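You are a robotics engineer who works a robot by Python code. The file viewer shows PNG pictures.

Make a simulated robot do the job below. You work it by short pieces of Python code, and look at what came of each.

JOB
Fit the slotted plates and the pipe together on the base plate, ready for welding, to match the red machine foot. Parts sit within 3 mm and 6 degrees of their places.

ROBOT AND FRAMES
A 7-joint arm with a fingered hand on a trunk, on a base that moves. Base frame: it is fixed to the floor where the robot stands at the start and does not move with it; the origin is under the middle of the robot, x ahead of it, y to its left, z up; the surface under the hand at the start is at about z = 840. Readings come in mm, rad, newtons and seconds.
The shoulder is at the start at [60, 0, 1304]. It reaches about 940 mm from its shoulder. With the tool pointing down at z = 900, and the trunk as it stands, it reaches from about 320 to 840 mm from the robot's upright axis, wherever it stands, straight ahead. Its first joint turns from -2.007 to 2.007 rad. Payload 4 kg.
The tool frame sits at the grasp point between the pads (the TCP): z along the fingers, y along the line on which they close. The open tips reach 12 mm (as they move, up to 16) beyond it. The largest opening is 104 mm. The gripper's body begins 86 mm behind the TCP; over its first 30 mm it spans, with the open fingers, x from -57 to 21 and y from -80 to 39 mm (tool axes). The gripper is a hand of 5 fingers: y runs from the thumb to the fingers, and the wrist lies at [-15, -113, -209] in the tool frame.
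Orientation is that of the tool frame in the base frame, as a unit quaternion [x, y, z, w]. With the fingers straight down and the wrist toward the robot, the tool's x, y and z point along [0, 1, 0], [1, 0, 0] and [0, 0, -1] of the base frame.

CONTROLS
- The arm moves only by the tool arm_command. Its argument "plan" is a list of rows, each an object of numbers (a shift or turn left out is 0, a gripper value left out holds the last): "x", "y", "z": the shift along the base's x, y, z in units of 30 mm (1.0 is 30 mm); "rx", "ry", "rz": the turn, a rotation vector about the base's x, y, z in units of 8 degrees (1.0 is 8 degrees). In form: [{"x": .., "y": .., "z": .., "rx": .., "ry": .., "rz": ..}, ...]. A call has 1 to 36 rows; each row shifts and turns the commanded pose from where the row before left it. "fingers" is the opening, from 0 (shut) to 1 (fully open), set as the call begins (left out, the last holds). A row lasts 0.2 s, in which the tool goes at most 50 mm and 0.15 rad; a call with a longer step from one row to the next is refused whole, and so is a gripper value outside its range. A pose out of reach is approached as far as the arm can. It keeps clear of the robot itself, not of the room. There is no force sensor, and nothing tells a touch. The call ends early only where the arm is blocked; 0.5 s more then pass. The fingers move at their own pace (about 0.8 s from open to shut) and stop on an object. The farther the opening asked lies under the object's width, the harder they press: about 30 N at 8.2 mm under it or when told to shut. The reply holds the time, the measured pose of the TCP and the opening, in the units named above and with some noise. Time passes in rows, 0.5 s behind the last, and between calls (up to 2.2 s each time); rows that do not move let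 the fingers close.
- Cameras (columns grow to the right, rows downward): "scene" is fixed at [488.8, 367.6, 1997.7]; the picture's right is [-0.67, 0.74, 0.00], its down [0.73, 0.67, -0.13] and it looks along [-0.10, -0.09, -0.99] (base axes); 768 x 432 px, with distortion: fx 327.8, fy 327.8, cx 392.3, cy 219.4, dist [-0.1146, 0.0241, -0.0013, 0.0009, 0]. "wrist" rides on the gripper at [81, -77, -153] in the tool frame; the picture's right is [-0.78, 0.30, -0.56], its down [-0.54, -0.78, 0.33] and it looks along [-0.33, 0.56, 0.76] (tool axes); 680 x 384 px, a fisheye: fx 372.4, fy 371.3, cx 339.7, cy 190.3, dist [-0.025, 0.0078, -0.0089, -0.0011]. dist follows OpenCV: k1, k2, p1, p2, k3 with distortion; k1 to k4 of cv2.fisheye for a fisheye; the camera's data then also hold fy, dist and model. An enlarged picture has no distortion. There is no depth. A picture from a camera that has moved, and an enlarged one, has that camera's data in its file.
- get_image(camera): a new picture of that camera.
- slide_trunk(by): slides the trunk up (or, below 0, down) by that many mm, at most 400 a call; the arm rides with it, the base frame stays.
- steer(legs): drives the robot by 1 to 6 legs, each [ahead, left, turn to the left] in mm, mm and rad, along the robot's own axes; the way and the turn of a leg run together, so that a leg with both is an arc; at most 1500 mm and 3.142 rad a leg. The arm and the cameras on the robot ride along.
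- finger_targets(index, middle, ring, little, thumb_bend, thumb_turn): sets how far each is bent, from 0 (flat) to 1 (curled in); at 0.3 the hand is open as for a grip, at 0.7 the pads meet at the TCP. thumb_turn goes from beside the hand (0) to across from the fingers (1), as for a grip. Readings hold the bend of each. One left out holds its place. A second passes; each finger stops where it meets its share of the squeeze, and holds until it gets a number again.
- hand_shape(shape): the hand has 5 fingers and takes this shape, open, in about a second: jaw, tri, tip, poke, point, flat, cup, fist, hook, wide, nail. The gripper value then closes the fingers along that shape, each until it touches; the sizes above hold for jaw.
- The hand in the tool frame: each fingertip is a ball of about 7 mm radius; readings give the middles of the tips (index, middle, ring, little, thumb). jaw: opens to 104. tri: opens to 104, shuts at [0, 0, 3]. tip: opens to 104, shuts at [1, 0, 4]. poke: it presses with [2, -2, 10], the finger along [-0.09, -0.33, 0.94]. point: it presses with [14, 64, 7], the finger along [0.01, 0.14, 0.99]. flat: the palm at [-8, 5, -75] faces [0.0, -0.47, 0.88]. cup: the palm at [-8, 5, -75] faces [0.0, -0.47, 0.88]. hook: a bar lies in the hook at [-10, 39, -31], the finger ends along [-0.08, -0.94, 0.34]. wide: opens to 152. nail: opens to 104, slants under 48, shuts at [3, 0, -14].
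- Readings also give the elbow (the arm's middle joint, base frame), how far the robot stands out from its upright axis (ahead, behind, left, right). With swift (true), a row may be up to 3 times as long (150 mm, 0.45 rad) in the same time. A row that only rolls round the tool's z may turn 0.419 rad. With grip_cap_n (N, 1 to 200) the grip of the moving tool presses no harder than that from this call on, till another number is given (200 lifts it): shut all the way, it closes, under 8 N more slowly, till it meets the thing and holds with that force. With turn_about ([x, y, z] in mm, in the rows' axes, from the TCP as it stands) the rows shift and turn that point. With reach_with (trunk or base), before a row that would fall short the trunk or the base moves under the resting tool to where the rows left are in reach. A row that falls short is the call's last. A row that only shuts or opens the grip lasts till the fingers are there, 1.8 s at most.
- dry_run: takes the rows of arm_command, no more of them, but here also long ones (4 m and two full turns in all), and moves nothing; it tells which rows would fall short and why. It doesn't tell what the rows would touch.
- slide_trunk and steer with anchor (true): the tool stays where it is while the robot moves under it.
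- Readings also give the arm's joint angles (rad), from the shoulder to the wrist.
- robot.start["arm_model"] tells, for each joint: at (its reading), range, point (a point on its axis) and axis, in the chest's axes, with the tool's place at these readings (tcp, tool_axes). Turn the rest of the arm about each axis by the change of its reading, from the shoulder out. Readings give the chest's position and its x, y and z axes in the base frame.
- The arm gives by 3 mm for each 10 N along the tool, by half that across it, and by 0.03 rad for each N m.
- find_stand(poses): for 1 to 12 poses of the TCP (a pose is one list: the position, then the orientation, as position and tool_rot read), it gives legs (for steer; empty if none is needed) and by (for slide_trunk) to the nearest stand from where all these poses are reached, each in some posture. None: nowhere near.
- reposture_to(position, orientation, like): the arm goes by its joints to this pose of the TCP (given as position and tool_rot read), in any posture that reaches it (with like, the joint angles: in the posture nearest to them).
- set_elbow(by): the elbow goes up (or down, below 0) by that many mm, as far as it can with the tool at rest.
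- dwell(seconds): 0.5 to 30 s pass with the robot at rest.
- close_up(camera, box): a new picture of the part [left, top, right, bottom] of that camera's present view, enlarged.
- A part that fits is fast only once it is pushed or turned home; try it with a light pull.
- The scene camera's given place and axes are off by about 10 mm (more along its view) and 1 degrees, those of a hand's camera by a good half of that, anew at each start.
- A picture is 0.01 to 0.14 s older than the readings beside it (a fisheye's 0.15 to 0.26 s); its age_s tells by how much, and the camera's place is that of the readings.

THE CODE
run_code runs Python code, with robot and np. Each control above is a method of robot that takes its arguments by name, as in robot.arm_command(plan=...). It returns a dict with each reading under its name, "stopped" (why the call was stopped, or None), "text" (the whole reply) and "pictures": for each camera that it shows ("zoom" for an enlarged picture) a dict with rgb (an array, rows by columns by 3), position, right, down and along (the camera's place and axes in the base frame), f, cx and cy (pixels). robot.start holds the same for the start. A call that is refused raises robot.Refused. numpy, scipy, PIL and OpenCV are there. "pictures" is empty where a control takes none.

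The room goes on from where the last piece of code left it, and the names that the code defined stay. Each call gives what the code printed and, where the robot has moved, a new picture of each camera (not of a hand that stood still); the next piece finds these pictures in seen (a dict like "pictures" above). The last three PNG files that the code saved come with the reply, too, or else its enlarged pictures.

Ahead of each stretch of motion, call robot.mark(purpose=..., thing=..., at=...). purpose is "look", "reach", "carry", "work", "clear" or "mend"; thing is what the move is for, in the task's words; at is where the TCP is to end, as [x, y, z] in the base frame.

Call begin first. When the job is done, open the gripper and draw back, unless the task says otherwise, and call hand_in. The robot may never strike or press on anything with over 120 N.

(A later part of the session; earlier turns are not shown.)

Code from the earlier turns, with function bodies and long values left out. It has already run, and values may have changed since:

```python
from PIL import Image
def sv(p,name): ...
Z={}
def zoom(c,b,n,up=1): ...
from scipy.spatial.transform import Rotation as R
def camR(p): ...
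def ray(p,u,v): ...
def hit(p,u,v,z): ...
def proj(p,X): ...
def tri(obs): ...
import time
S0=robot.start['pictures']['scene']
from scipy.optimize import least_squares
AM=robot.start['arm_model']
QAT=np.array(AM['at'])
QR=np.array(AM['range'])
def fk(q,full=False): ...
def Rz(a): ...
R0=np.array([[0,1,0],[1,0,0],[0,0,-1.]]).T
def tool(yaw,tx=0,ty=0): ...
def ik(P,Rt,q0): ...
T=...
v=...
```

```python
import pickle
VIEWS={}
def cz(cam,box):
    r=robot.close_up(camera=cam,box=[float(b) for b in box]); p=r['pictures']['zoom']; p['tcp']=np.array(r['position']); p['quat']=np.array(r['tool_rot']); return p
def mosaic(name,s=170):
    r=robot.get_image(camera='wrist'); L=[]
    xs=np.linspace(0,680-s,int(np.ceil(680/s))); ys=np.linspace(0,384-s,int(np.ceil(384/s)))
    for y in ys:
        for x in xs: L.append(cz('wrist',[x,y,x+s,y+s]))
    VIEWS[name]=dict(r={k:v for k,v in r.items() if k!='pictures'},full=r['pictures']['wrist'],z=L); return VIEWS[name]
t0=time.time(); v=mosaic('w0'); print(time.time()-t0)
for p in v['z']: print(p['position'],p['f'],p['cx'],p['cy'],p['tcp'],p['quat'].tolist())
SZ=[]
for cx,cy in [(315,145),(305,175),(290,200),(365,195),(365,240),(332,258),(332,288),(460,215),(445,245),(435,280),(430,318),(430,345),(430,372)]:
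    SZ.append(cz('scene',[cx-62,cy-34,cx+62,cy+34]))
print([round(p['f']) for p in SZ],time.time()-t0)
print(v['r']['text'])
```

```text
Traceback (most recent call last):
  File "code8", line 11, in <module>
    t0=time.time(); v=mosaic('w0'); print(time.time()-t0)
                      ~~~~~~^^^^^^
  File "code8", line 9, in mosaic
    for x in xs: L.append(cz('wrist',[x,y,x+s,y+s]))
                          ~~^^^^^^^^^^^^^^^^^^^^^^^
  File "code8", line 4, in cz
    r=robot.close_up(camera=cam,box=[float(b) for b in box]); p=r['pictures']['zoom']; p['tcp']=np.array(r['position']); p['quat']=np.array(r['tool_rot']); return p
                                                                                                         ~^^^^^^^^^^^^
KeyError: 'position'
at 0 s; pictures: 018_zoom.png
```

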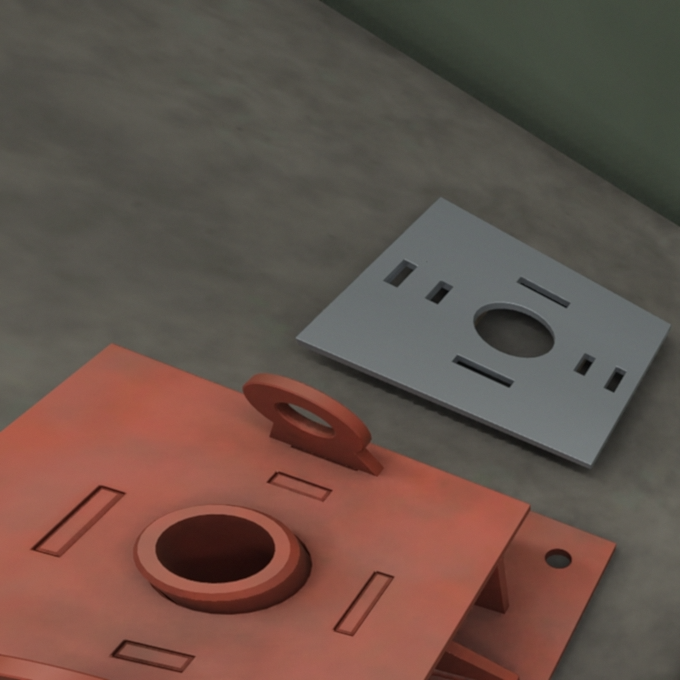

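```python
def cz(cam,box):
    r=robot.close_up(camera=cam,box=[float(b) for b in box]); return r['pictures']['zoom']
t0=time.time(); v=mosaic('w0'); print(time.time()-t0)
for p in v['z']: print(p['position'],p['f'],p['cx'],p['cy'],p['age_s'])
SZ=[]
for cx,cy in [(315,145),(305,175),(290,200),(365,195),(365,240),(332,258),(332,288),(460,215),(445,245),(435,280),(430,318),(430,345),(430,372)]:
    SZ.append(cz('scene',[cx-62,cy-34,cx+62,cy+34]))
print([round(p['f']) for p in SZ],time.time()-t0)
print(v['r'])
zoom('wrist',[30,0,180,110],'wtop',2)
```

```text
14.2039794921875
[ 395.    11.7 1280.8] 588.3 970.1 629.9 0.208
[ 395.    11.7 1280.8] 1199.4 670.5 745.2 0.208
[ 395.    11.7 1280.8] 1198.4 6.8 745.2 0.208
[ 395.    11.7 1280.8] 585.9 -290.4 629.4 0.208
[ 395.    11.7 1280.8] 750.1 1049.5 334.2 0.208
[ 395.    11.7 1280.8] 1344.6 678.1 332.6 0.208
[ 395.    11.7 1280.8] 1343.4 -0.7 333.0 0.208
[ 395.    11.7 1280.8] 747.6 -370.2 334.3 0.208
[ 395.    11.7 1280.8] 581.4 966.9 43.2 0.208
[ 395.    11.7 1280.8] 1190.0 669.5 -76.2 0.208
[ 395.    11.7 1280.8] 1189.1 8.1 -76.1 0.208
[ 395.    11.7 1280.8] 578.7 -287.2 43.8 0.208
[1954, 1954, 1944, 2009, 2008, 1982, 1970, 1991, 1996, 1990, 1975, 1938, 1884] 24.023143529891968
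{'stopped': None, 'text': 'taken', 'taken': ''}
wtop 780.9 1045.5 754.2 (680, 680, 3)
at 0 s; pictures: wtop.png
```

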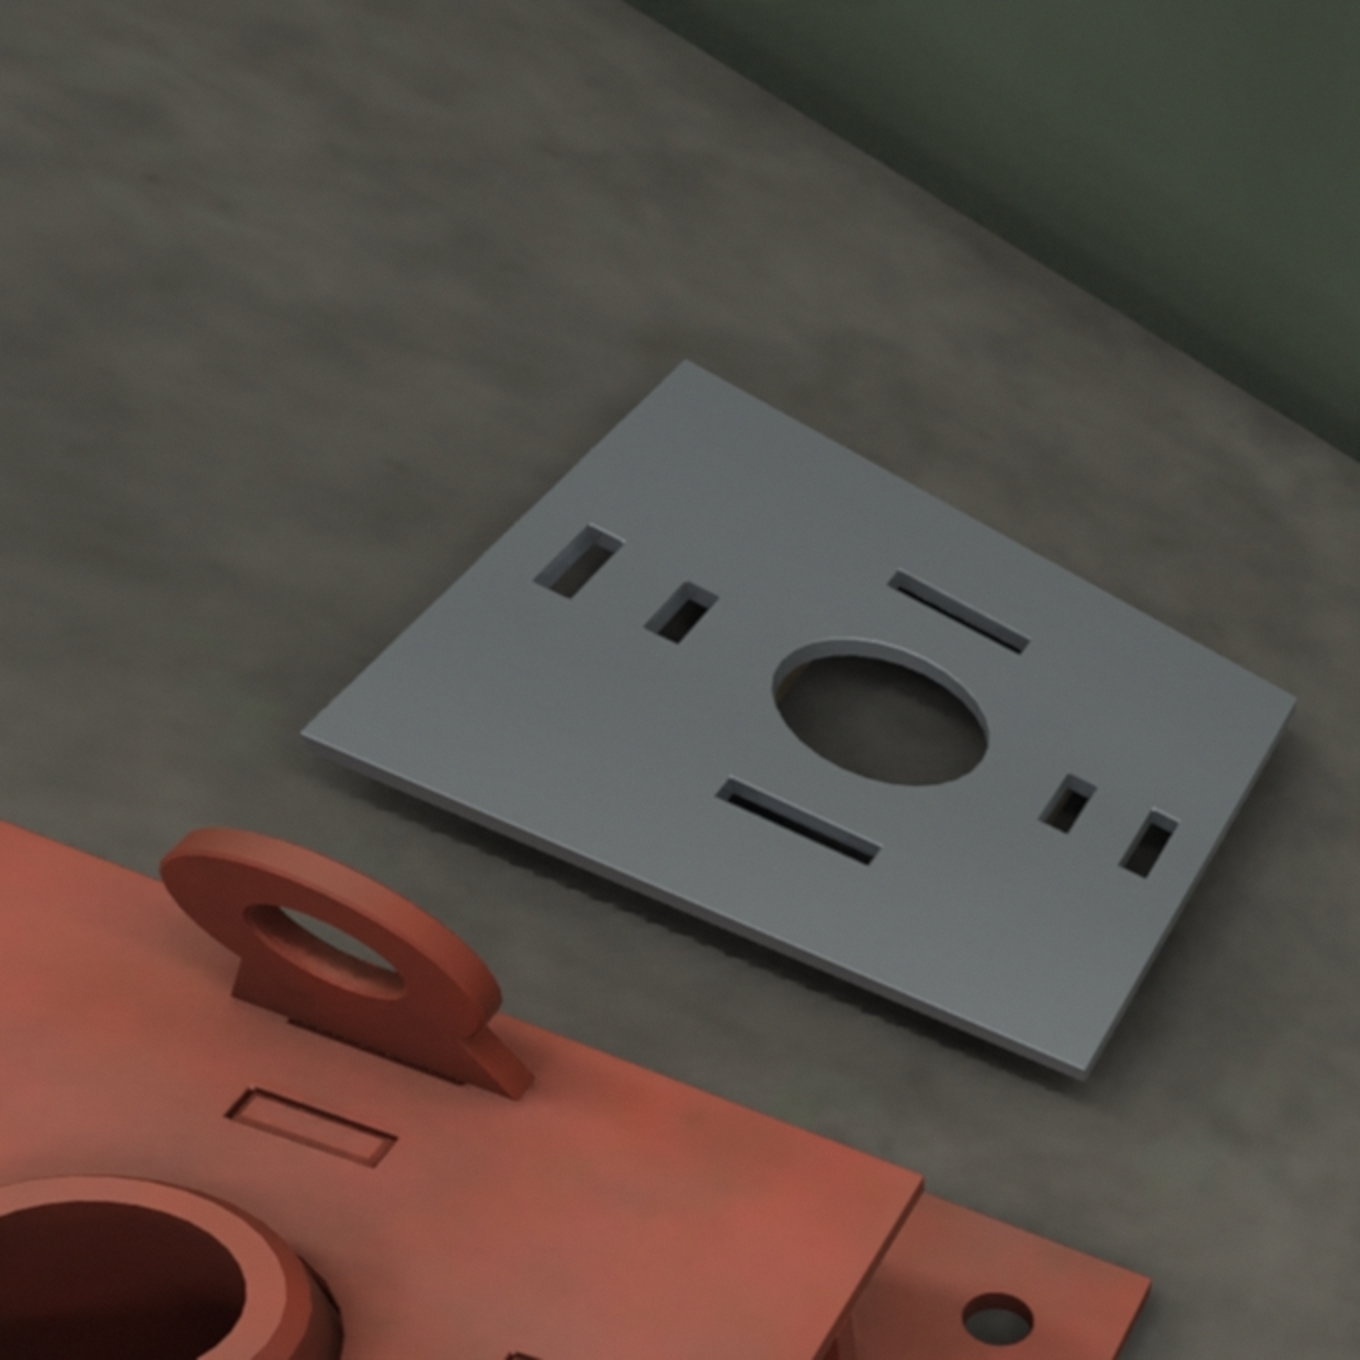

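```python
LAST=robot.start
VIEWS['w0']['r']={k:v for k,v in robot.start.items() if k not in('pictures','arm_model')}
def note(r):
    global LAST
    LAST=r; print('t',r['t'],'pos',r['position'],'q',r['tool_rot'],'grip',r['grip_width'],'stopped',r['stopped']); return r
def mosaic(name,s=170):
    r=robot.get_image(camera='wrist'); L=[]
    xs=np.linspace(0,680-s,int(np.ceil(680/s))); ys=np.linspace(0,384-s,int(np.ceil(384/s)))
    for y in ys:
        for x in xs: L.append(cz('wrist',[x,y,x+s,y+s]))
    VIEWS[name]=dict(r={k:v for k,v in LAST.items() if k!='pictures'},full=r['pictures']['wrist'],z=L); return VIEWS[name]
robot.mark(purpose='reach',thing='slotted plate',at=[430,280,1127])
r=note(robot.steer(legs=[[0,150,0.218]])); print(r['text'])
v=mosaic('w1'); print([(p['position'],p['age_s']) for p in [v['full']]+v['z'][:3]])
sv(v['full'],'a.png')
```

```text
t 1.8 pos [457.8, 182.6, 1128.0] q [0.627, 0.779, -0.002, 0.001] grip 103.7 stopped None
t: 1.8
position: [457.8, 182.6, 1128.0]
tool_rot: [0.627, 0.779, -0.002, 0.001]
grip_width: 103.7
shape: jaw
bend: [0.3, 0.3, 0.3, 0.3, 0.3, 0.97]
fingertips: [[6.1, 58.3, 2.4], [-10.8, 59.1, 4.9], [-28.4, 59.2, -0.4], [-43.2, 56.6, -19.2], [-0.1, -58.7, 2.1]]
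joint angles: [-0.052, 0.372, -0.37, 2.225, -1.321, -0.29, 1.152]
elbow: [165.7, 197.0, 1627.8]
trunk travel left (down, up): [-884.0, 106.0]
robot x, y, heading: [-18.5, 150.4, 0.214]
stands out: [546.0, 276.0, 276.0, 276.0]
chest position: [-16.1, 150.8, 1304.3]
chest axes: [[0.9764, 0.2161, -0.0011], [-0.2161, 0.9764, -0.0008], [0.0009, 0.001, 1.0]]
[(array([ 366.6,  245.4, 1280.5]), 0.183), (array([ 366.6,  245.4, 1280.5]), 0.183), (array([ 366.6,  245.4, 1280.5]), 0.183), (array([ 366.6,  245.4, 1280.5]), 0.183)]
at 2 s; pictures: scene, wrist, a.png
```

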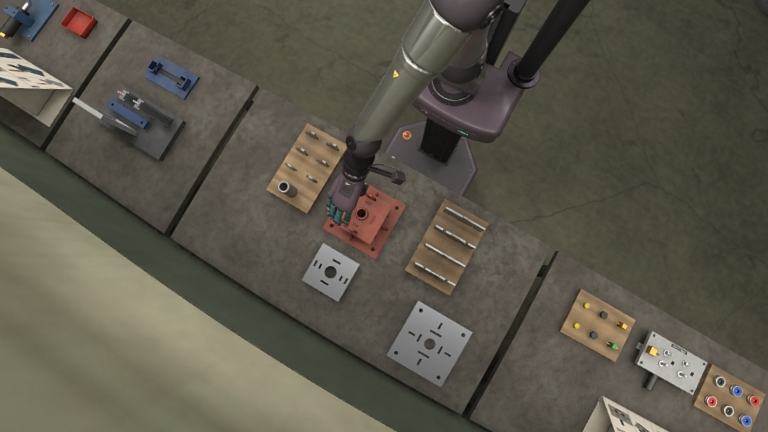

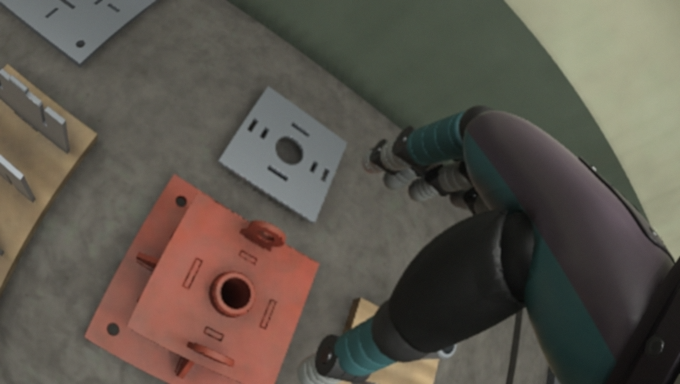

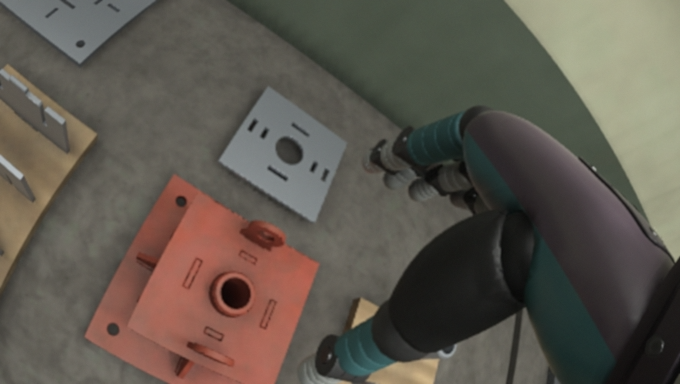

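```python
SZA=[cz('scene',[cx-62,cy-34,cx+62,cy+34]) for cx,cy in [(315,145),(305,175),(290,200)]]
robot.mark(purpose='reach',thing='slotted plate',at=[432,360,1127])
r=note(robot.steer(legs=[[10,180,0]])); print(r['text'])
v=mosaic('w2')
zoom('wrist',[60,140,260,384],'wB',1.5)
zoom('wrist',[30,0,230,150],'wbase',1.5)
```

```text
t 3.8 pos [429.4, 363.3, 1128.1] q [0.627, 0.779, -0.002, 0.001] grip 103.7 stopped None
t: 3.8
position: [429.4, 363.3, 1128.1]
tool_rot: [0.627, 0.779, -0.002, 0.001]
grip_width: 103.7
shape: jaw
bend: [0.3, 0.3, 0.3, 0.3, 0.3, 0.97]
fingertips: [[6.1, 58.3, 2.4], [-10.8, 59.1, 4.9], [-28.4, 59.2, -0.4], [-43.2, 56.6, -19.2], [-0.1, -58.7, 2.1]]
joint angles: [-0.052, 0.372, -0.37, 2.225, -1.321, -0.29, 1.152]
elbow: [135.3, 376.3, 1629.0]
trunk travel left (down, up): [-884.0, 106.0]
robot x, y, heading: [-47.2, 328.6, 0.218]
stands out: [546.0, 276.0, 276.0, 276.0]
chest position: [-43.5, 331.3, 1303.3]
chest axes: [[0.9764, 0.216, -0.0011], [-0.216, 0.9764, -0.0008], [0.0009, 0.001, 1.0]]
wB 718.0 818.3 124.3 (680, 680, 3)
wbase 658.0 881.0 648.4 (680, 680, 3)
at 4 s; pictures: scene, wrist, wB.png, wbase.png
```

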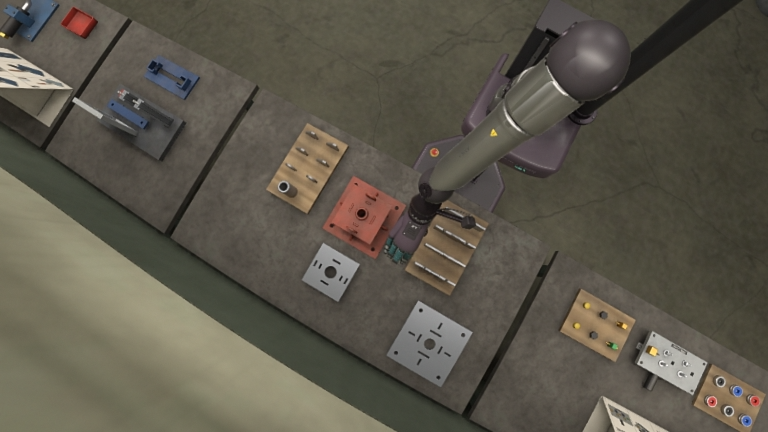

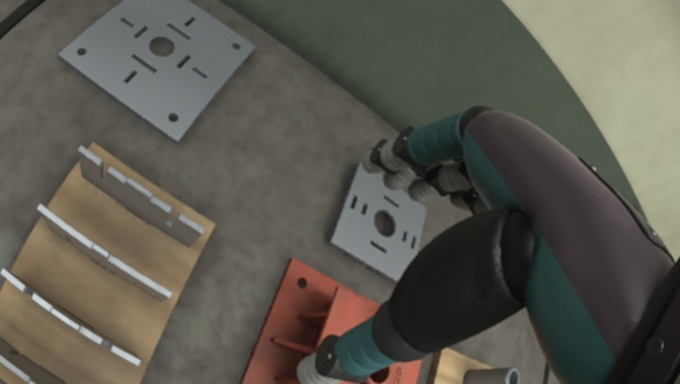

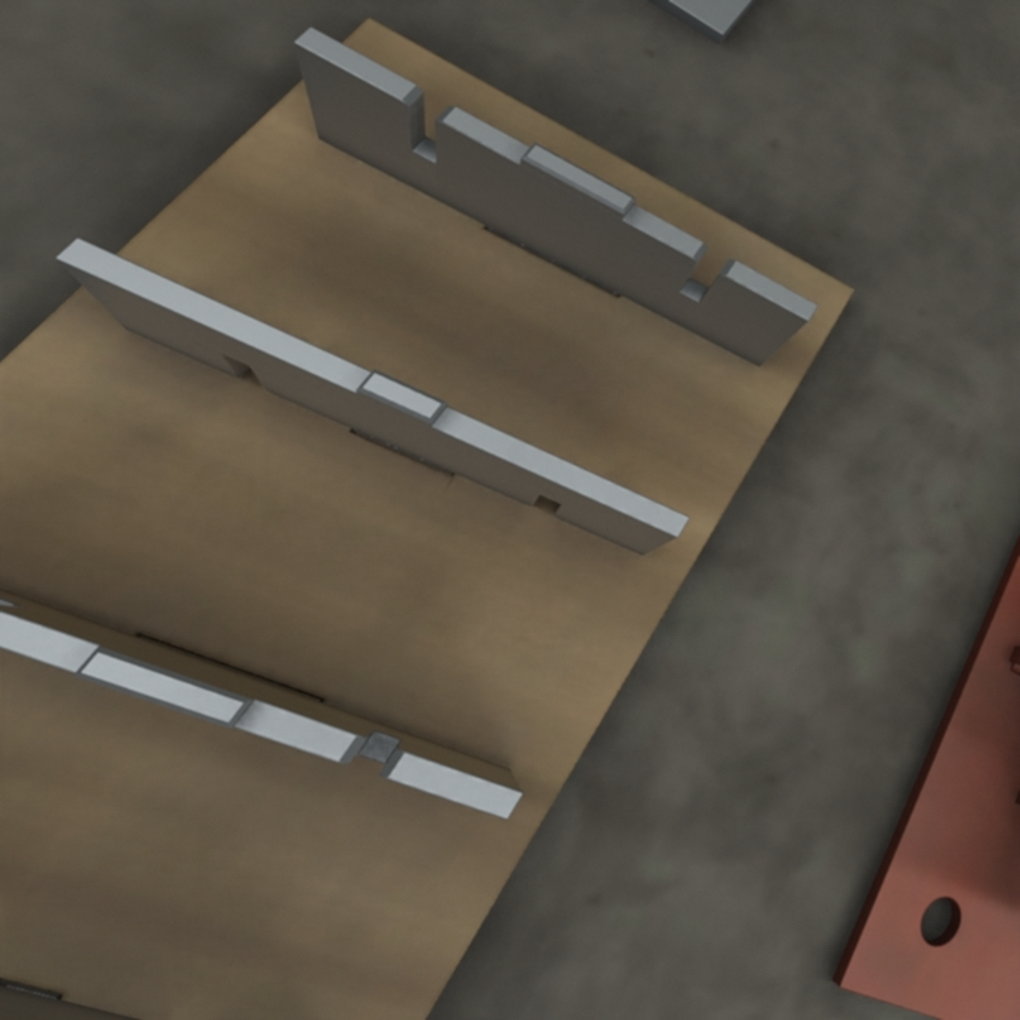

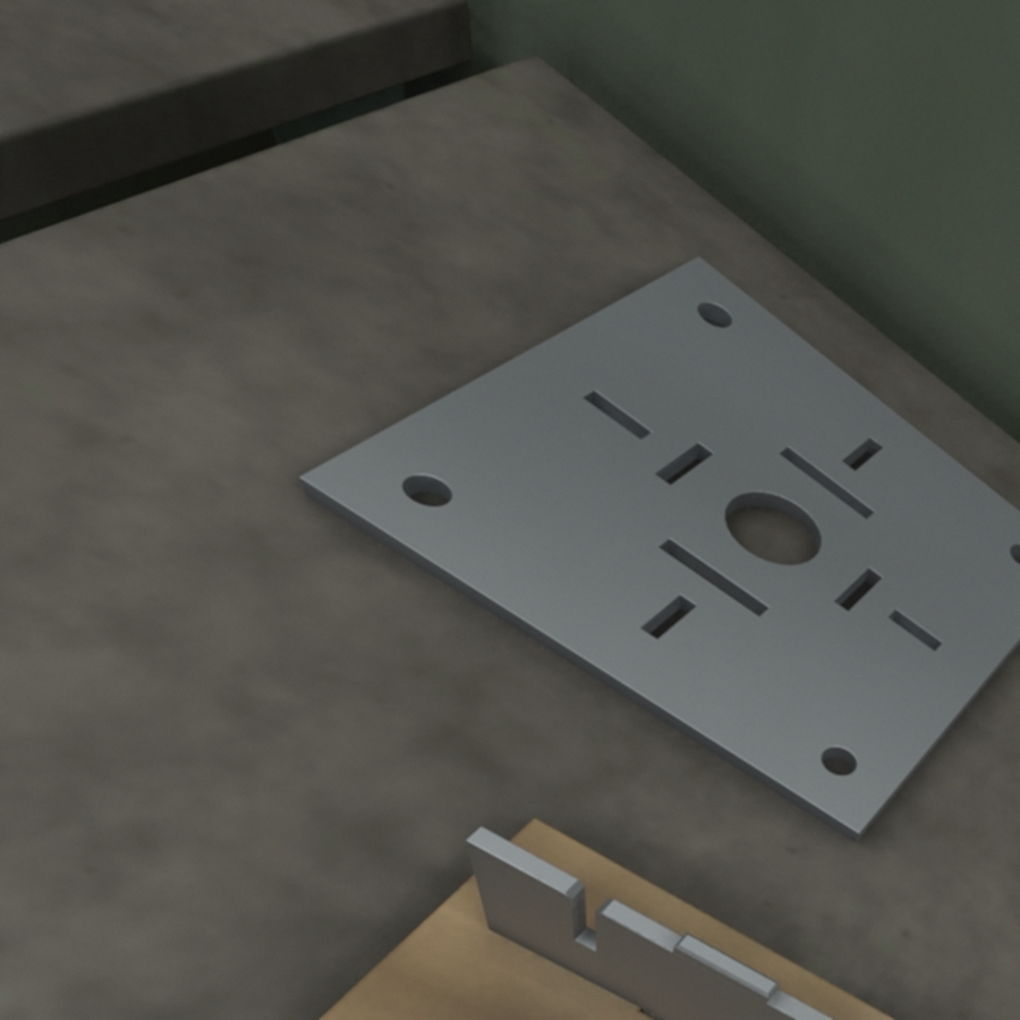

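```python
def corr(p,d):
    q=dict(p); M=camR(p); M2=M@R.from_rotvec(np.radians(d[3:6])).as_matrix()
    q['position']=np.array(p['position'])+M@d[:3]; q['right'],q['down'],q['along']=M2.T; return q
# rectangles: x,y,z,yaw,Lu,Lv ; corners nl,nr,fr,fl
def rc(o,c):
    s=dict(nl=(-1,1),nr=(-1,-1),fr=(1,-1),fl=(1,1))[c]; return o[:3]+Rz(o[3])@np.array([s[0]*o[4]/2,s[1]*o[5]/2,0])
O0=dict(base=[607,646,850,11.5,216,216],top=[656,228,860,12.5,149,149],redb=[432,183,850,12.5,217,217],redt=[432,183,920,12.5,149,149],rA=[440,-97,855,12.5,288,180],rB=[314,470,855,12.5,288,180])
F=lambda n:VIEWS[n]['full']
OBS=[('s',Z['base'],'base',c,uv) for c,uv in zip(['nr','nl','fl','fr'],[(329,24),(563,165),(430,408),(194,262)])]
OBS+=[('s',Z['top'],'top',c,uv) for c,uv in zip(['nr','nl','fl','fr'],[(340,38),(563,167),(430,398),(205,265)])]
OBS+=[('s',Z['red'],'redb',c,uv) for c,uv in zip(['nr','nl','fl','fr'],[(335,49),(563,176),(430,407),(201,274)])]
OBS+=[('s',Z['red'],'redt',c,uv) for c,uv in zip(['nr','nl','fl','fr'],[(337,84),(504,179),(408,345),(240,249)])]
OBS+=[('s',Z['rackB'],'rB',c,uv) for c,uv in zip(['nr','nl','fl','fr'],[(370,16),(551,117),(391,412),(207,306)])]
OBS+=[('s',Z['rackA'],'rA',c,uv) for c,uv in zip(['nl','fl','fr'],[(552,118),(380,407),(197,303)])]
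OBS+=[('w0',Z['wA'],'rA','fl',(250,12.5)),('w0',Z['wA'],'rA','fr',(599,140.5)),('w0',Z['wred'],'redb','fr',(563,241)),('w0',Z['wred'],'redb','nr',(394,584)),('w0',Z['wred'],'redt','fr',(480,203)),('w0',Z['wred'],'redt','nr',(311,480)),('w0',Z['wred'],'redt','fl',(71,46))]
OBS+=[('w0',Z['wtop'],'top',c,(uv[0]/2,uv[1]/2)) for c,uv in zip(['nr','nl','fl','fr'],[(1085,1071),(302,733),(686,359),(1296,699)])]
OBS+=[('w1',F('w1'),o,c,uv) for o,c,uv in [('top','fl',(269,87)),('top','fr',(347,144)),('top','nr',(315,221)),('top','nl',(219,159)),('redb','fl',(175,175)),('redb','nl',(85,335)),('redt','fl',(199,199)),('redt','fr',(319,263)),('redt','nl',(130,323)),('rB','fr',(97,133)),('rB','fl',(7,65)),('base','nr',(80,62))]]
OBS+=[('w2',Z['wbase'],o,c,(uv[0]/1.5,uv[1]/1.5)) for o,c,uv in [('base','nl',(300,478)),('base','nr',(859,832)),('base','fl',(698,257)),('rB','fl',(535,819))]]
OBS+=[('w2',Z['wB'],o,c,(uv[0]/1.5,uv[1]/1.5)) for o,c,uv in [('rB','fr',(853,290)),('redb','nl',(842,987))]]
OBS+=[('w2',F('w2'),o,c,uv) for o,c,uv in [('base','fr',(255,46)),('top','nl',(331,240)),('top','nr',(399,281)),('redb','fl',(291,258))]]
ON=list(O0); VN=['w0','w1','w2']
def unpack(x): return x[:6],x[6:12],{n:x[12+6*i:18+6*i] for i,n in enumerate(VN)},{n:x[30+6*i:36+6*i] for i,n in enumerate(ON)}
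def res(x):
    ds,dw,dv,O=unpack(x); r=[]
    for v,p,o,c,uv in OBS:
        q=corr(p,ds) if v=='s' else corr(corr(p,dw),dv[v])
        r+=list((proj(q,rc(O[o],c))[0]-uv)/1.0)
    r+=list(ds/[7,7,12,.7,.7,.7])+list(dw/[4,4,6,.4,.4,.4])
    for v in VN: r+=list(dv[v]/[.5,.5,.5,.1,.1,.1])
    return np.array(r)
x0=np.r_[np.zeros(30),np.concatenate([O0[n] for n in ON])]
s=least_squares(res,x0); ds,dw,dv,O=unpack(s.x); print(ds,dw,dv,sep='\n'); 
sd=np.sqrt(np.diag(np.linalg.inv(s.jac.T@s.jac)))
for i,n in enumerate(ON): print(n,O[n],sd[30+6*i:36+6*i])
print(sd[:12]); print(s.fun[:2*len(OBS)].round(1))
```

```text
[ -1.39   0.69 -15.93  -0.78  -1.     0.  ]
[-1.32 -0.06  2.9  -0.14  0.14  0.02]
{'w0': array([-0.19,  0.16,  0.41, -0.03, -0.03, -0.07]), 'w1': array([-0.02, -0.27, -0.41,  0.04, -0.12,  0.04]), 'w2': array([ 0.19,  0.11,  0.02, -0.02,  0.16,  0.03])}
base [635.09 645.04 859.54  11.75 217.86 217.28] [5.2  4.44 5.61 0.2  1.24 1.24]
top [684.39 225.18 867.39  12.46 148.87 149.34] [5.1  4.03 5.4  0.2  0.79 0.68]
redb [460.57 178.02 858.92  12.72 218.85 219.11] [4.46 3.66 5.46 0.19 1.04 0.97]
redt [461.39 178.66 933.7   12.47 147.8  148.74] [4.35 3.6  5.26 0.2  0.75 0.69]
rA [ 469.43 -100.41  866.25   12.72  288.08  180.58] [4.6  4.01 5.67 0.23 1.65 1.2 ]
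rB [343.17 466.   869.79  12.54 286.33 177.31] [4.4  3.66 5.57 0.21 1.54 1.01]
[4.86 4.96 5.21 0.24 0.24 0.18 3.49 3.43 5.09 0.17 0.17 0.16]
[ 0.1 -0.1 -0.8 -0.9 -0.8  0.4 -0.2 -0.1  0.6  0.5 -0.3  1.3 -0.9  0.9  0.5  0.2  0.2 -0.8  0.1 -1.3  1.3 -0.7  0.1  0.2  1.5  1.2 -0.6 -0.9 -0.8 -0.9  1.1
 -0.7 -0.5  0.2  0.4 -0.3  0.5  0.4 -0.  -0.1 -0.1 -0.1 -1.9 -0.1  0.4  0.4 -1.   0.   0.3  0.3  0.5 -0.4 -0.2  0.1 -0.6  1.3  1.1 -0.5 -0.  -0.  -0.2 -0.6
  0.8 -0.5 -0.7  0.2 -0.5  0.6 -1.  -0.1 -0.9 -0.6 -0.8  1.1  0.2  1.6 -0.1 -0.6  0.9  2.6  0.9 -6.9 -0.4  1.5 -0.8  2.1  0.2  0.3  0.1 -2.1  0.4  0.3  0.5
 -0.6 -0.6  0.1 -1.1 -0.7  0.4  0.9 -0.5  0.  -0.4 -2.  -0.2  1.  -1.8  1.   6.7  5.7  0.8 -0.1]
at 4 s; pictures: none, as the robot has not moved
```

```python
from scipy.ndimage import map_coordinates, gaussian_filter, gaussian_filter1d
from PIL import ImageDraw
CAL=dict(ds=ds,dw=dw,dv=dv)
def cams(v):
    if v=='s': return [corr(p,CAL['ds']) for p in SZ]
    return [corr(corr(p,CAL['dw']),CAL['dv'].get(v,np.zeros(6))) for p in VIEWS[v]['z']]
def rect(cl,org,ax,ay,xr,yr,res=0.2):
    xs=np.arange(xr[0],xr[1],res)+res/2; ys=np.arange(yr[0],yr[1],res)+res/2
    X,Y=np.meshgrid(xs,ys); P=np.array(org)+X[...,None]*np.array(ax)+Y[...,None]*np.array(ay); P=P.reshape(-1,3)
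    out=np.zeros((len(P),3),np.uint8); best=np.zeros(len(P))
    for p in cl:
        c=(P-p['position'])@camR(p); uv=proj(p,P); h,w=p['rgb'].shape[:2]
        m=np.minimum(np.minimum(uv[:,0],w-1-uv[:,0]),np.minimum(uv[:,1],h-1-uv[:,1]))
        sc=np.where((m>1)&(c[:,2]>0),p['f']*np.minimum(1,0.5+m/40),0); k=sc>best
        if k.any():
            for ch in range(3): out[k,ch]=np.clip(map_coordinates(p['rgb'][...,ch].astype(float),[uv[k,1],uv[k,0]],order=3),0,255)
            best[k]=sc[k]
    return out.reshape(len(ys),len(xs),3)
def grid(im,xr,yr,res,step=10,name='a.png',gain=1):
    im=Image.fromarray(np.clip(im*float(gain),0,255).astype(np.uint8)); d=ImageDraw.Draw(im)
    for x in np.arange(np.ceil(xr[0]/step)*step,xr[1],step):
        u=(x-xr[0])/res; d.line([u,0,u,8],fill='yellow'); d.text((u+2,8),'%g'%x,fill='yellow')
        for y in np.arange(np.ceil(yr[0]/step)*step,yr[1],step):
            v=(y-yr[0])/res; d.ellipse([u-1,v-1,u+1,v+1],fill='cyan')
    for y in np.arange(np.ceil(yr[0]/step)*step,yr[1],step):
        v=(y-yr[0])/res; d.line([0,v,8,v],fill='yellow'); d.text((10,v-5),'%g'%y,fill='yellow')
    im.save(name); return im
for n,h in [('base',115),('top',80)]:
    o=O[n]; M=Rz(o[3]); rs=2*h/1150
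    grid(rect(cams('s'),o[:3],-M[:,1],-M[:,0],(-h,h),(-h,h),rs),(-h,h),(-h,h),rs,name=n+'.png')
```

```text
at 4 s; pictures: base.png, top.png
```

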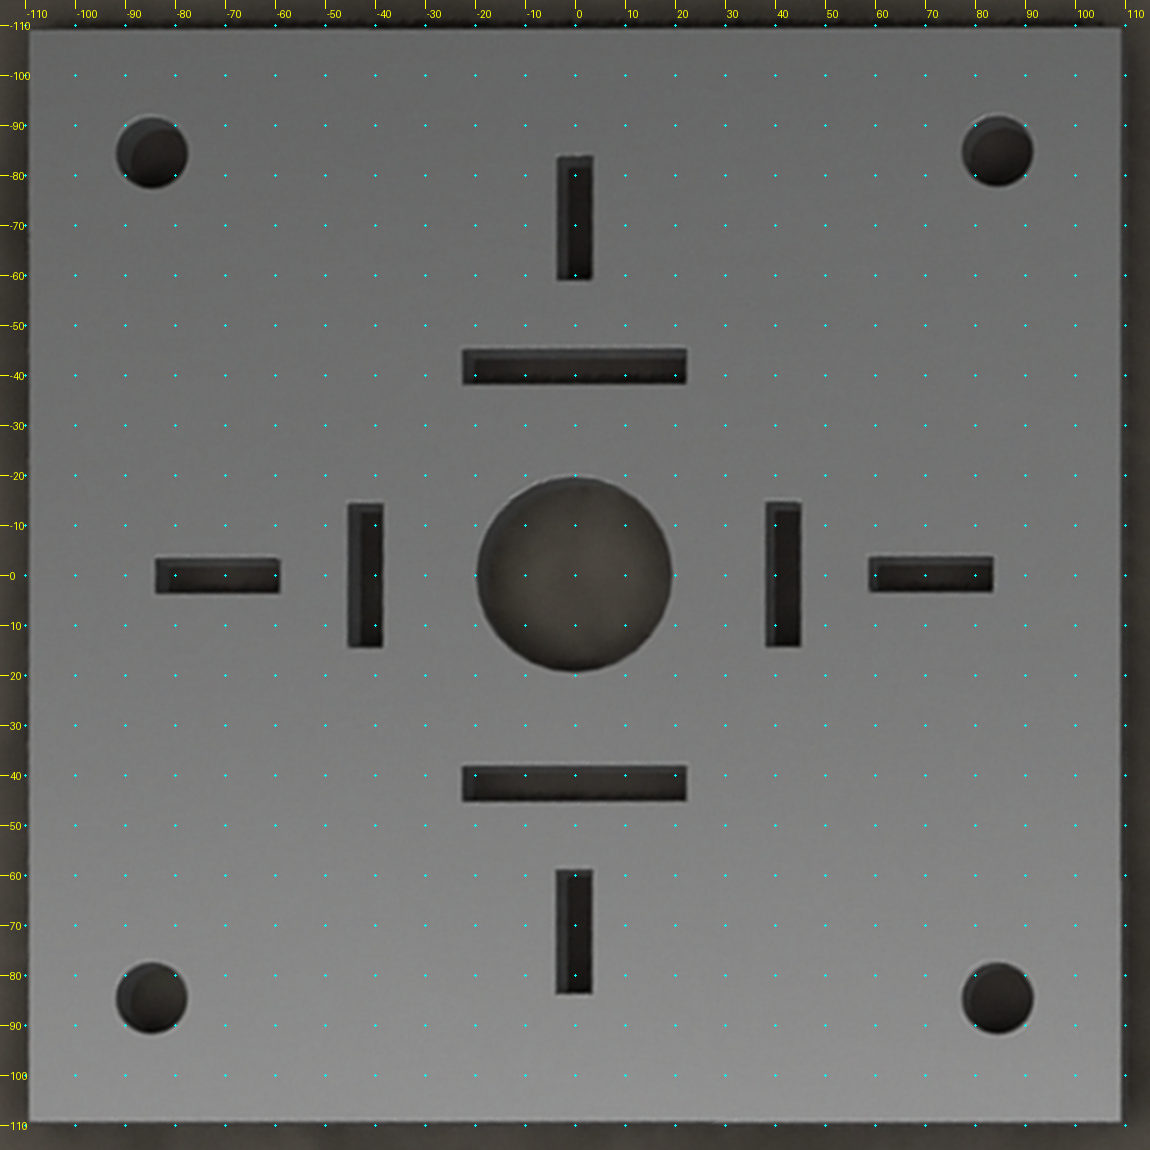

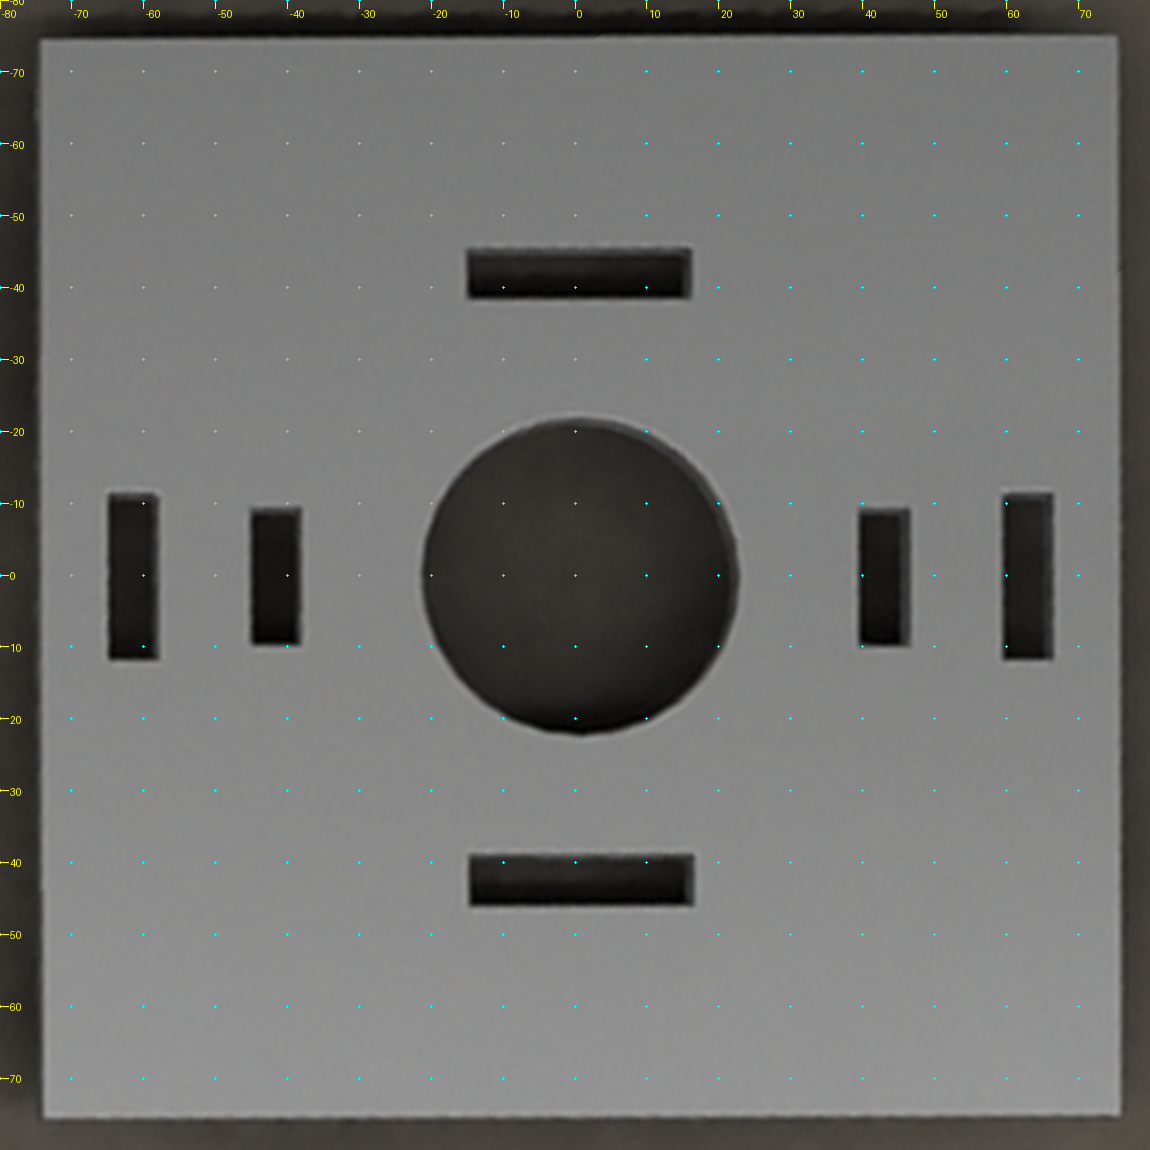

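```python
def rectpoly(cx,cy,w,h): return np.array([[cx-w/2,cy-h/2],[cx+w/2,cy-h/2],[cx+w/2,cy+h/2],[cx-w/2,cy+h/2]])
def circ(cx,cy,r,n=48): a=np.arange(n)*2*np.pi/n; return np.c_[cx+r*np.cos(a),cy+r*np.sin(a)]
def samp(poly3,step=3,closed=True,trim=1.0):
    P=[];T=[];n=len(poly3)
    for i in range(n if closed else n-1):
        a,b=np.array(poly3[i],float),np.array(poly3[(i+1)%n],float);L=np.linalg.norm(b-a);t=(b-a)/L
        if L<2*trim+1.5: ss=[L/2]
        else: ss=np.linspace(trim,L-trim,max(2,int((L-2*trim)/step)+1))
        for s_ in ss: P.append(a+t*s_);T.append(t)
    return np.array(P),np.array(T)
def p3(poly,z=0): return np.c_[poly,np.full(len(poly),z)]
def cat(L): return np.concatenate([l[0] for l in L]),np.concatenate([l[1] for l in L])
BSL=[rectpoly(s*42,0,7.2,45.2) for s in(1,-1)]+[rectpoly(0,s*42,29.2,7.2) for s in(1,-1)]+[rectpoly(s*71.8,0,25.2,7.2) for s in(1,-1)]+[rectpoly(0,s*71.8,7.2,25.2) for s in(1,-1)]
BHO=[circ(0,0,19.6)]+[circ(a*85,b*85,7,20) for a in(1,-1) for b in(1,-1)]
TSL=[rectpoly(s*42,0,7.2,31.2) for s in(1,-1)]+[rectpoly(0,s*42,19.2,7.2) for s in(1,-1)]+[rectpoly(0,s*62,23.2,7.2) for s in(1,-1)]
MOD=dict(base=cat([samp(p3(rectpoly(0,0,220,220)),4)]+[samp(p3(q),3) for q in BSL+BHO]),
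 top=cat([samp(p3(rectpoly(0,0,150,150)),4)]+[samp(p3(q),3) for q in TSL+[circ(0,0,22)]]),
 redb=samp(p3(rectpoly(0,0,220,220)),5),redt=samp(p3(rectpoly(0,0,150,150)),4),
 rA=samp(p3(rectpoly(0,0,1e2,1e2)),2),rB=samp(p3(rectpoly(0,0,1e2,1e2)),2))
_G={}
def smooth(p):
    k=id(p['rgb'])
    if k not in _G: _G[k]=(p['rgb'],[gaussian_filter(p['rgb'][...,c].astype(np.float32),0.7) for c in range(3)])
    return _G[k][1]
def nproj(p,P):
    c=(P-p['position'])@camR(p); return c[:,:2]/c[:,2:3],c[:,2]
def measure(cl,P,T,wmm,thr=2.5,pol=None,mask=None):
    """returns idx, measured normalised xy, normal, depth, strength"""
    xy,z=nproj(cl[0],P); xy2,_=nproj(cl[0],P+T*0.5); t=xy2-xy; tl=np.linalg.norm(t,axis=1); t/=tl[:,None]+1e-12; n=np.c_[-t[:,1],t[:,0]]
    best=np.zeros(len(P)); bi=-np.ones(len(P),int)
    for i,p in enumerate(cl):
        uv=xy*p['f']+[p['cx'],p['cy']];h,w=p['rgb'].shape[:2]
        m=np.minimum(np.minimum(uv[:,0],w-1-uv[:,0]),np.minimum(uv[:,1],h-1-uv[:,1]))
        sc=np.where((m>wmm*p['f']/np.abs(z)+4)&(z>20)&(tl*z>0.12),p['f'],0);k=sc>best;best[k]=sc[k];bi[k]=i
    if mask is not None: bi[~mask]=-1
    I=[];XY=[];St=[]
    for j in np.nonzero(bi>=0)[0]:
        p=cl[bi[j]];G=smooth(p);uv=xy[j]*p['f']+[p['cx'],p['cy']];W=max(1.6,wmm*p['f']/z[j])
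        ss=np.arange(-W-1,W+1.01,0.25); pts=uv+ss[:,None,None]*n[j]+np.array([-1.5,0,1.5])[None,:,None]*t[j]
        pr=np.stack([map_coordinates(g,[pts[...,1],pts[...,0]],order=1).mean(1) for g in G],1)
        d=gaussian_filter1d(pr,2.0,axis=0,order=1,mode='nearest')*4
        g=np.sqrt((d**2).mean(1))
        loc=np.nonzero((g[1:-1]>g[:-2])&(g[1:-1]>=g[2:])&(np.abs(ss[1:-1])<=W)&(g[1:-1]>thr))[0]+1
        if not len(loc): continue
        k=loc[np.argmax(g[loc]*np.exp(-0.5*(ss[loc]/W)**2*2))]
        o=ss[k]+0.25*0.5*(g[k-1]-g[k+1])/(g[k-1]-2*g[k]+g[k+1]-1e-9)
        I.append(j);XY.append(xy[j]+n[j]*o/p['f']);St.append(g[k])
    I=np.array(I,int); return I,np.array(XY).reshape(-1,2),n[I],z[I],np.array(St)
def opts(n,o):
    P,T=MOD[n]
    if n in('rA','rB'): P=P*[o[4]/100,o[5]/100,1]
    M=Rz(o[3]); return P@M.T+o[:3],T@M.T
def rawcam(v): return SZ[0] if v=='s' else VIEWS[v]['z'][0]
USE={'s':ON,'w0':['top','redb','redt','rA'],'w1':['top','redb','redt','rB','base'],'w2':['top','base','rB','redb']}
def ba(ws,verbose=True):
    global O
    VN=[v for v in USE if v!='s']; nv=len(VN)
    def unpack(x): return x[:6],x[6:12],{n:x[12+6*i:18+6*i] for i,n in enumerate(VN)},{n:x[12+6*nv+6*i:18+6*nv+6*i] for i,n in enumerate(ON)}
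    x=np.r_[CAL['ds'],CAL['dw'],np.concatenate([CAL['dv'].get(v,np.zeros(6)) for v in VN]),np.concatenate([O[n] for n in ON])]
    for w in ws:
        Ms=[]
        for v in USE:
            cl=cams(v)
            for n in USE[v]:
                P,T=opts(n,O[n]); m=measure(cl,P,T,w,mask=VIS(v,cl[0],P,n))
                if len(m[0])>5: Ms.append((v,n)+m)
        def res(x,split=False):
            ds,dw,dv,Oo=unpack(x); r=[]; C={v:(corr(rawcam(v),ds) if v=='s' else corr(corr(rawcam(v),dw),dv[v])) for v in USE}; PP={n:opts(n,Oo[n])[0] for n in ON}
            for v,n,I,XY,N,z,St in Ms:
                e=((nproj(C[v],PP[n][I])[0]-XY)*N).sum(1)*z
                sg=max(0.15,w/4); e2=e/sg; r.append(e if split else np.sign(e2)*np.sqrt(np.log1p(e2**2))*0.4)
            if split: return r
            r+=[ds/[7,7,12,.7,.7,.7],dw/[4,4,6,.4,.4,.4]]+[dv[v]/[.4,.4,.4,.07,.07,.07] for v in VN]+[(Oo[n][4:]-O0[n][4:])/50 for n in ON]
            return np.concatenate(r)
        s=least_squares(res,x,x_scale='jac',max_nfev=25); x=s.x; CAL['ds'],CAL['dw'],dv,O=unpack(x); CAL['dv'].update(dv)
    sd=np.sqrt(np.diag(np.linalg.pinv(s.jac.T@s.jac)))
    if verbose:
        for m,e in zip(Ms,res(x,True)): print(m[0],m[1],len(e),'med|e| %.2f'%np.median(abs(e)),end='; ')
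        print('\nds',CAL['ds'],'dw',CAL['dw'],sd[6:12]); print(dv)
        for i,n in enumerate(ON): print(n,O[n],sd[12+6*nv+6*i:16+6*nv+6*i])
def VIS(v,c,P,n): return np.ones(len(P),bool)
t0=time.time(); ba([2.5,1.5,0.8,0.6]); print(time.time()-t0)
```

```text
s base 544 med|e| 0.09; s top 320 med|e| 0.07; s redb 176 med|e| 0.07; s redt 152 med|e| 0.20; s rA 198 med|e| 0.04; s rB 197 med|e| 0.07; w0 top 320 med|e| 0.12; w0 redb 89 med|e| 0.03; w0 redt 106 med|e| 0.05; w0 rA 143 med|e| 0.07; w1 top 316 med|e| 0.09; w1 redb 139 med|e| 0.10; w1 redt 143 med|e| 0.09; w1 rB 102 med|e| 0.03; w1 base 537 med|e| 0.09; w2 top 279 med|e| 0.11; w2 base 543 med|e| 0.09; w2 rB 179 med|e| 0.05; w2 redb 70 med|e| 0.03; 
ds [ -5.44  -1.9  -18.36  -0.96  -0.62  -0.23] dw [-0.84  0.32  3.93  0.17 -0.4  -0.02] [3.17 2.66 4.09 0.08 0.06 0.1 ]
{'w0': array([ 0.07,  0.06, -0.1 , -0.06,  0.03, -0.03]), 'w1': array([-0.1 , -0.39, -0.27,  0.09, -0.03,  0.03]), 'w2': array([ 0.02,  0.34,  0.39, -0.03, -0.01, -0.01])}
base [633.2  651.18 857.71  11.9  216.   216.  ] [2.47 3.25 4.59 0.12]
top [682.81 229.15 869.66  12.73 149.   149.  ] [2.15 3.33 4.58 0.12]
redb [460.24 181.53 857.7   12.77 217.   217.  ] [2.14 2.99 4.58 0.12]
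redt [460.44 181.67 934.14  12.78 149.   149.  ] [2.14 2.99 4.58 0.12]
rA [468.84 -96.78 865.73  12.75 290.44 180.28] [2.12 3.   4.59 0.12]
rB [340.79 470.24 866.04  12.75 290.12 179.95] [2.3  2.82 4.59 0.12]
25.497860193252563
at 4 s; pictures: none, as the robot has not moved
```

```python
o=O['rB'];M=Rz(o[3])
ims=[rect(cams(v),o[:3]+[0,0,70],-M[:,1],-M[:,0],(-90,90),(-140,140),0.25) for v in ['s','w2']]
a=grid(ims[0],(-90,90),(-140,140),0.25);b=grid(ims[1],(-90,90),(-140,140),0.25)
Image.fromarray(np.hstack([np.array(a),np.array(b)])).save('a.png')
```

```text
at 4 s; pictures: a.png
```

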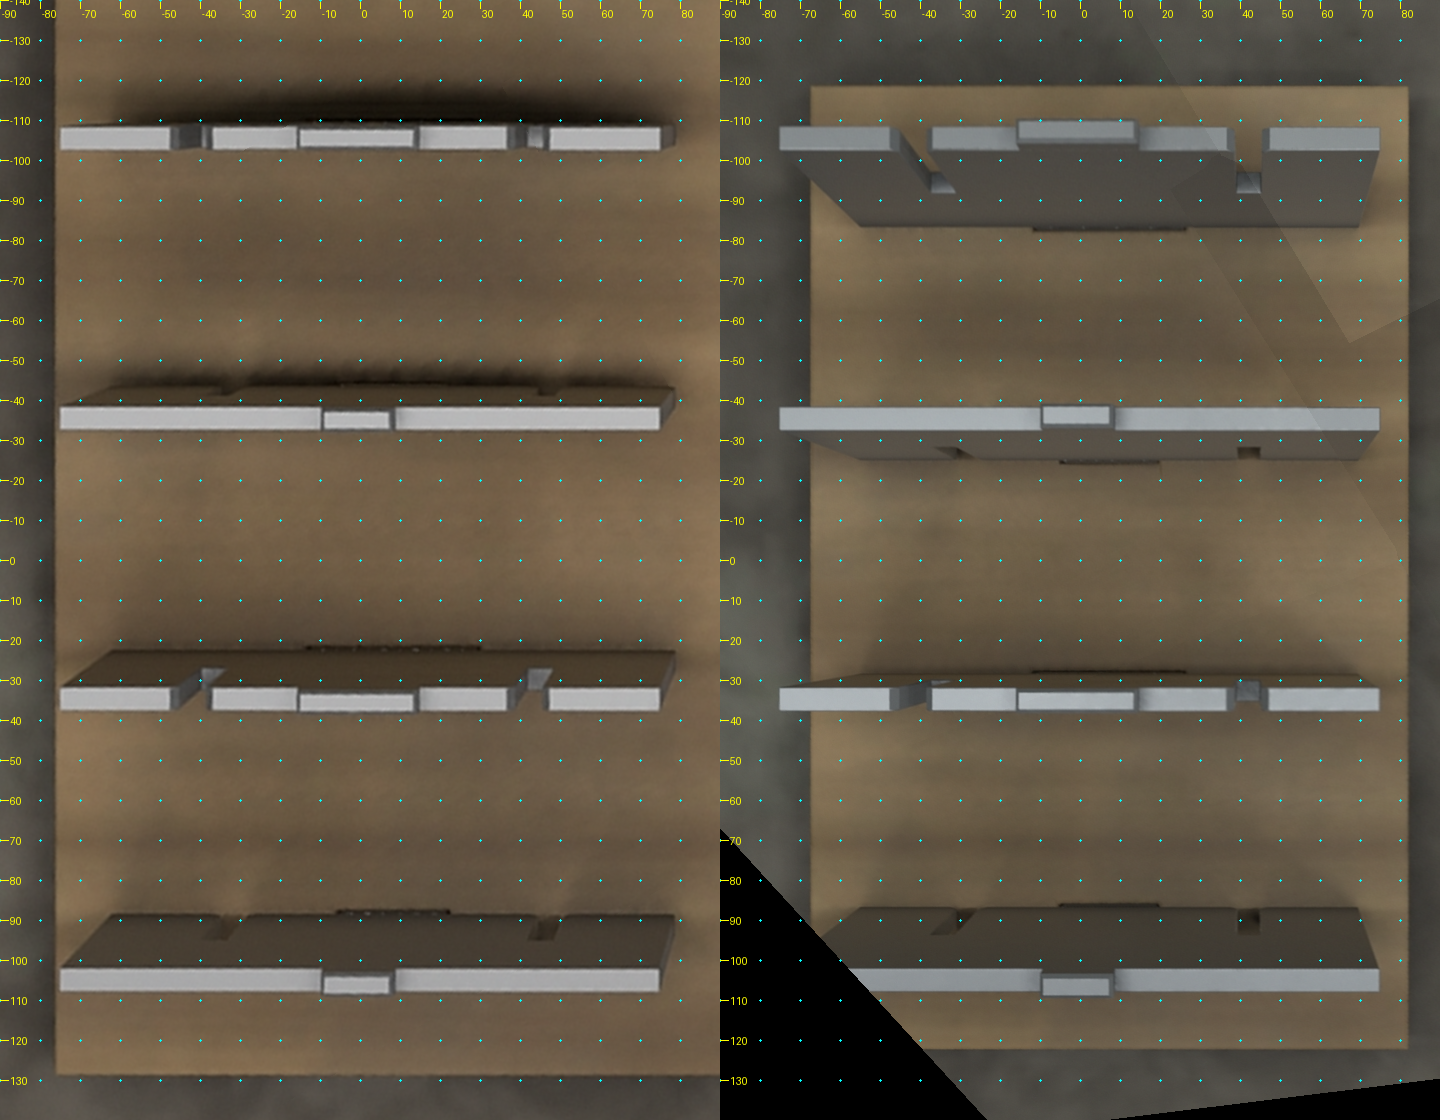

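```python
o=O['rB'];M=Rz(o[3]);ez=np.array([0,0,1.])
L=[]
for v,u in [('w2',102),('w1',102),('w2',-102)]:
    L.append(np.array(grid(rect(cams(v),o[:3]+M[:,0]*u,-M[:,1],-ez,(-85,85),(-85,10),0.2),(-85,85),(-85,10),0.2,gain=1.6)))
o=O['rA'];M=Rz(o[3])
L.append(np.array(grid(rect(cams('w0'),o[:3]+M[:,0]*0,-M[:,1],-M[:,0],(-85,85),(-145,45),0.4),(-85,85),(-145,45),0.4)))
L[3]=np.hstack([L[3],np.array(grid(rect([corr(p,CAL['ds']) for p in SZA],o[:3]+M[:,0]*0,-M[:,1],-M[:,0],(-85,85),(-45,145),0.4),(-85,85),(-45,145),0.4))])
Image.fromarray(np.vstack([np.hstack(L[:2]),np.hstack(L[2:])])).save('a.png')
```

```text
at 4 s; pictures: a.png
```

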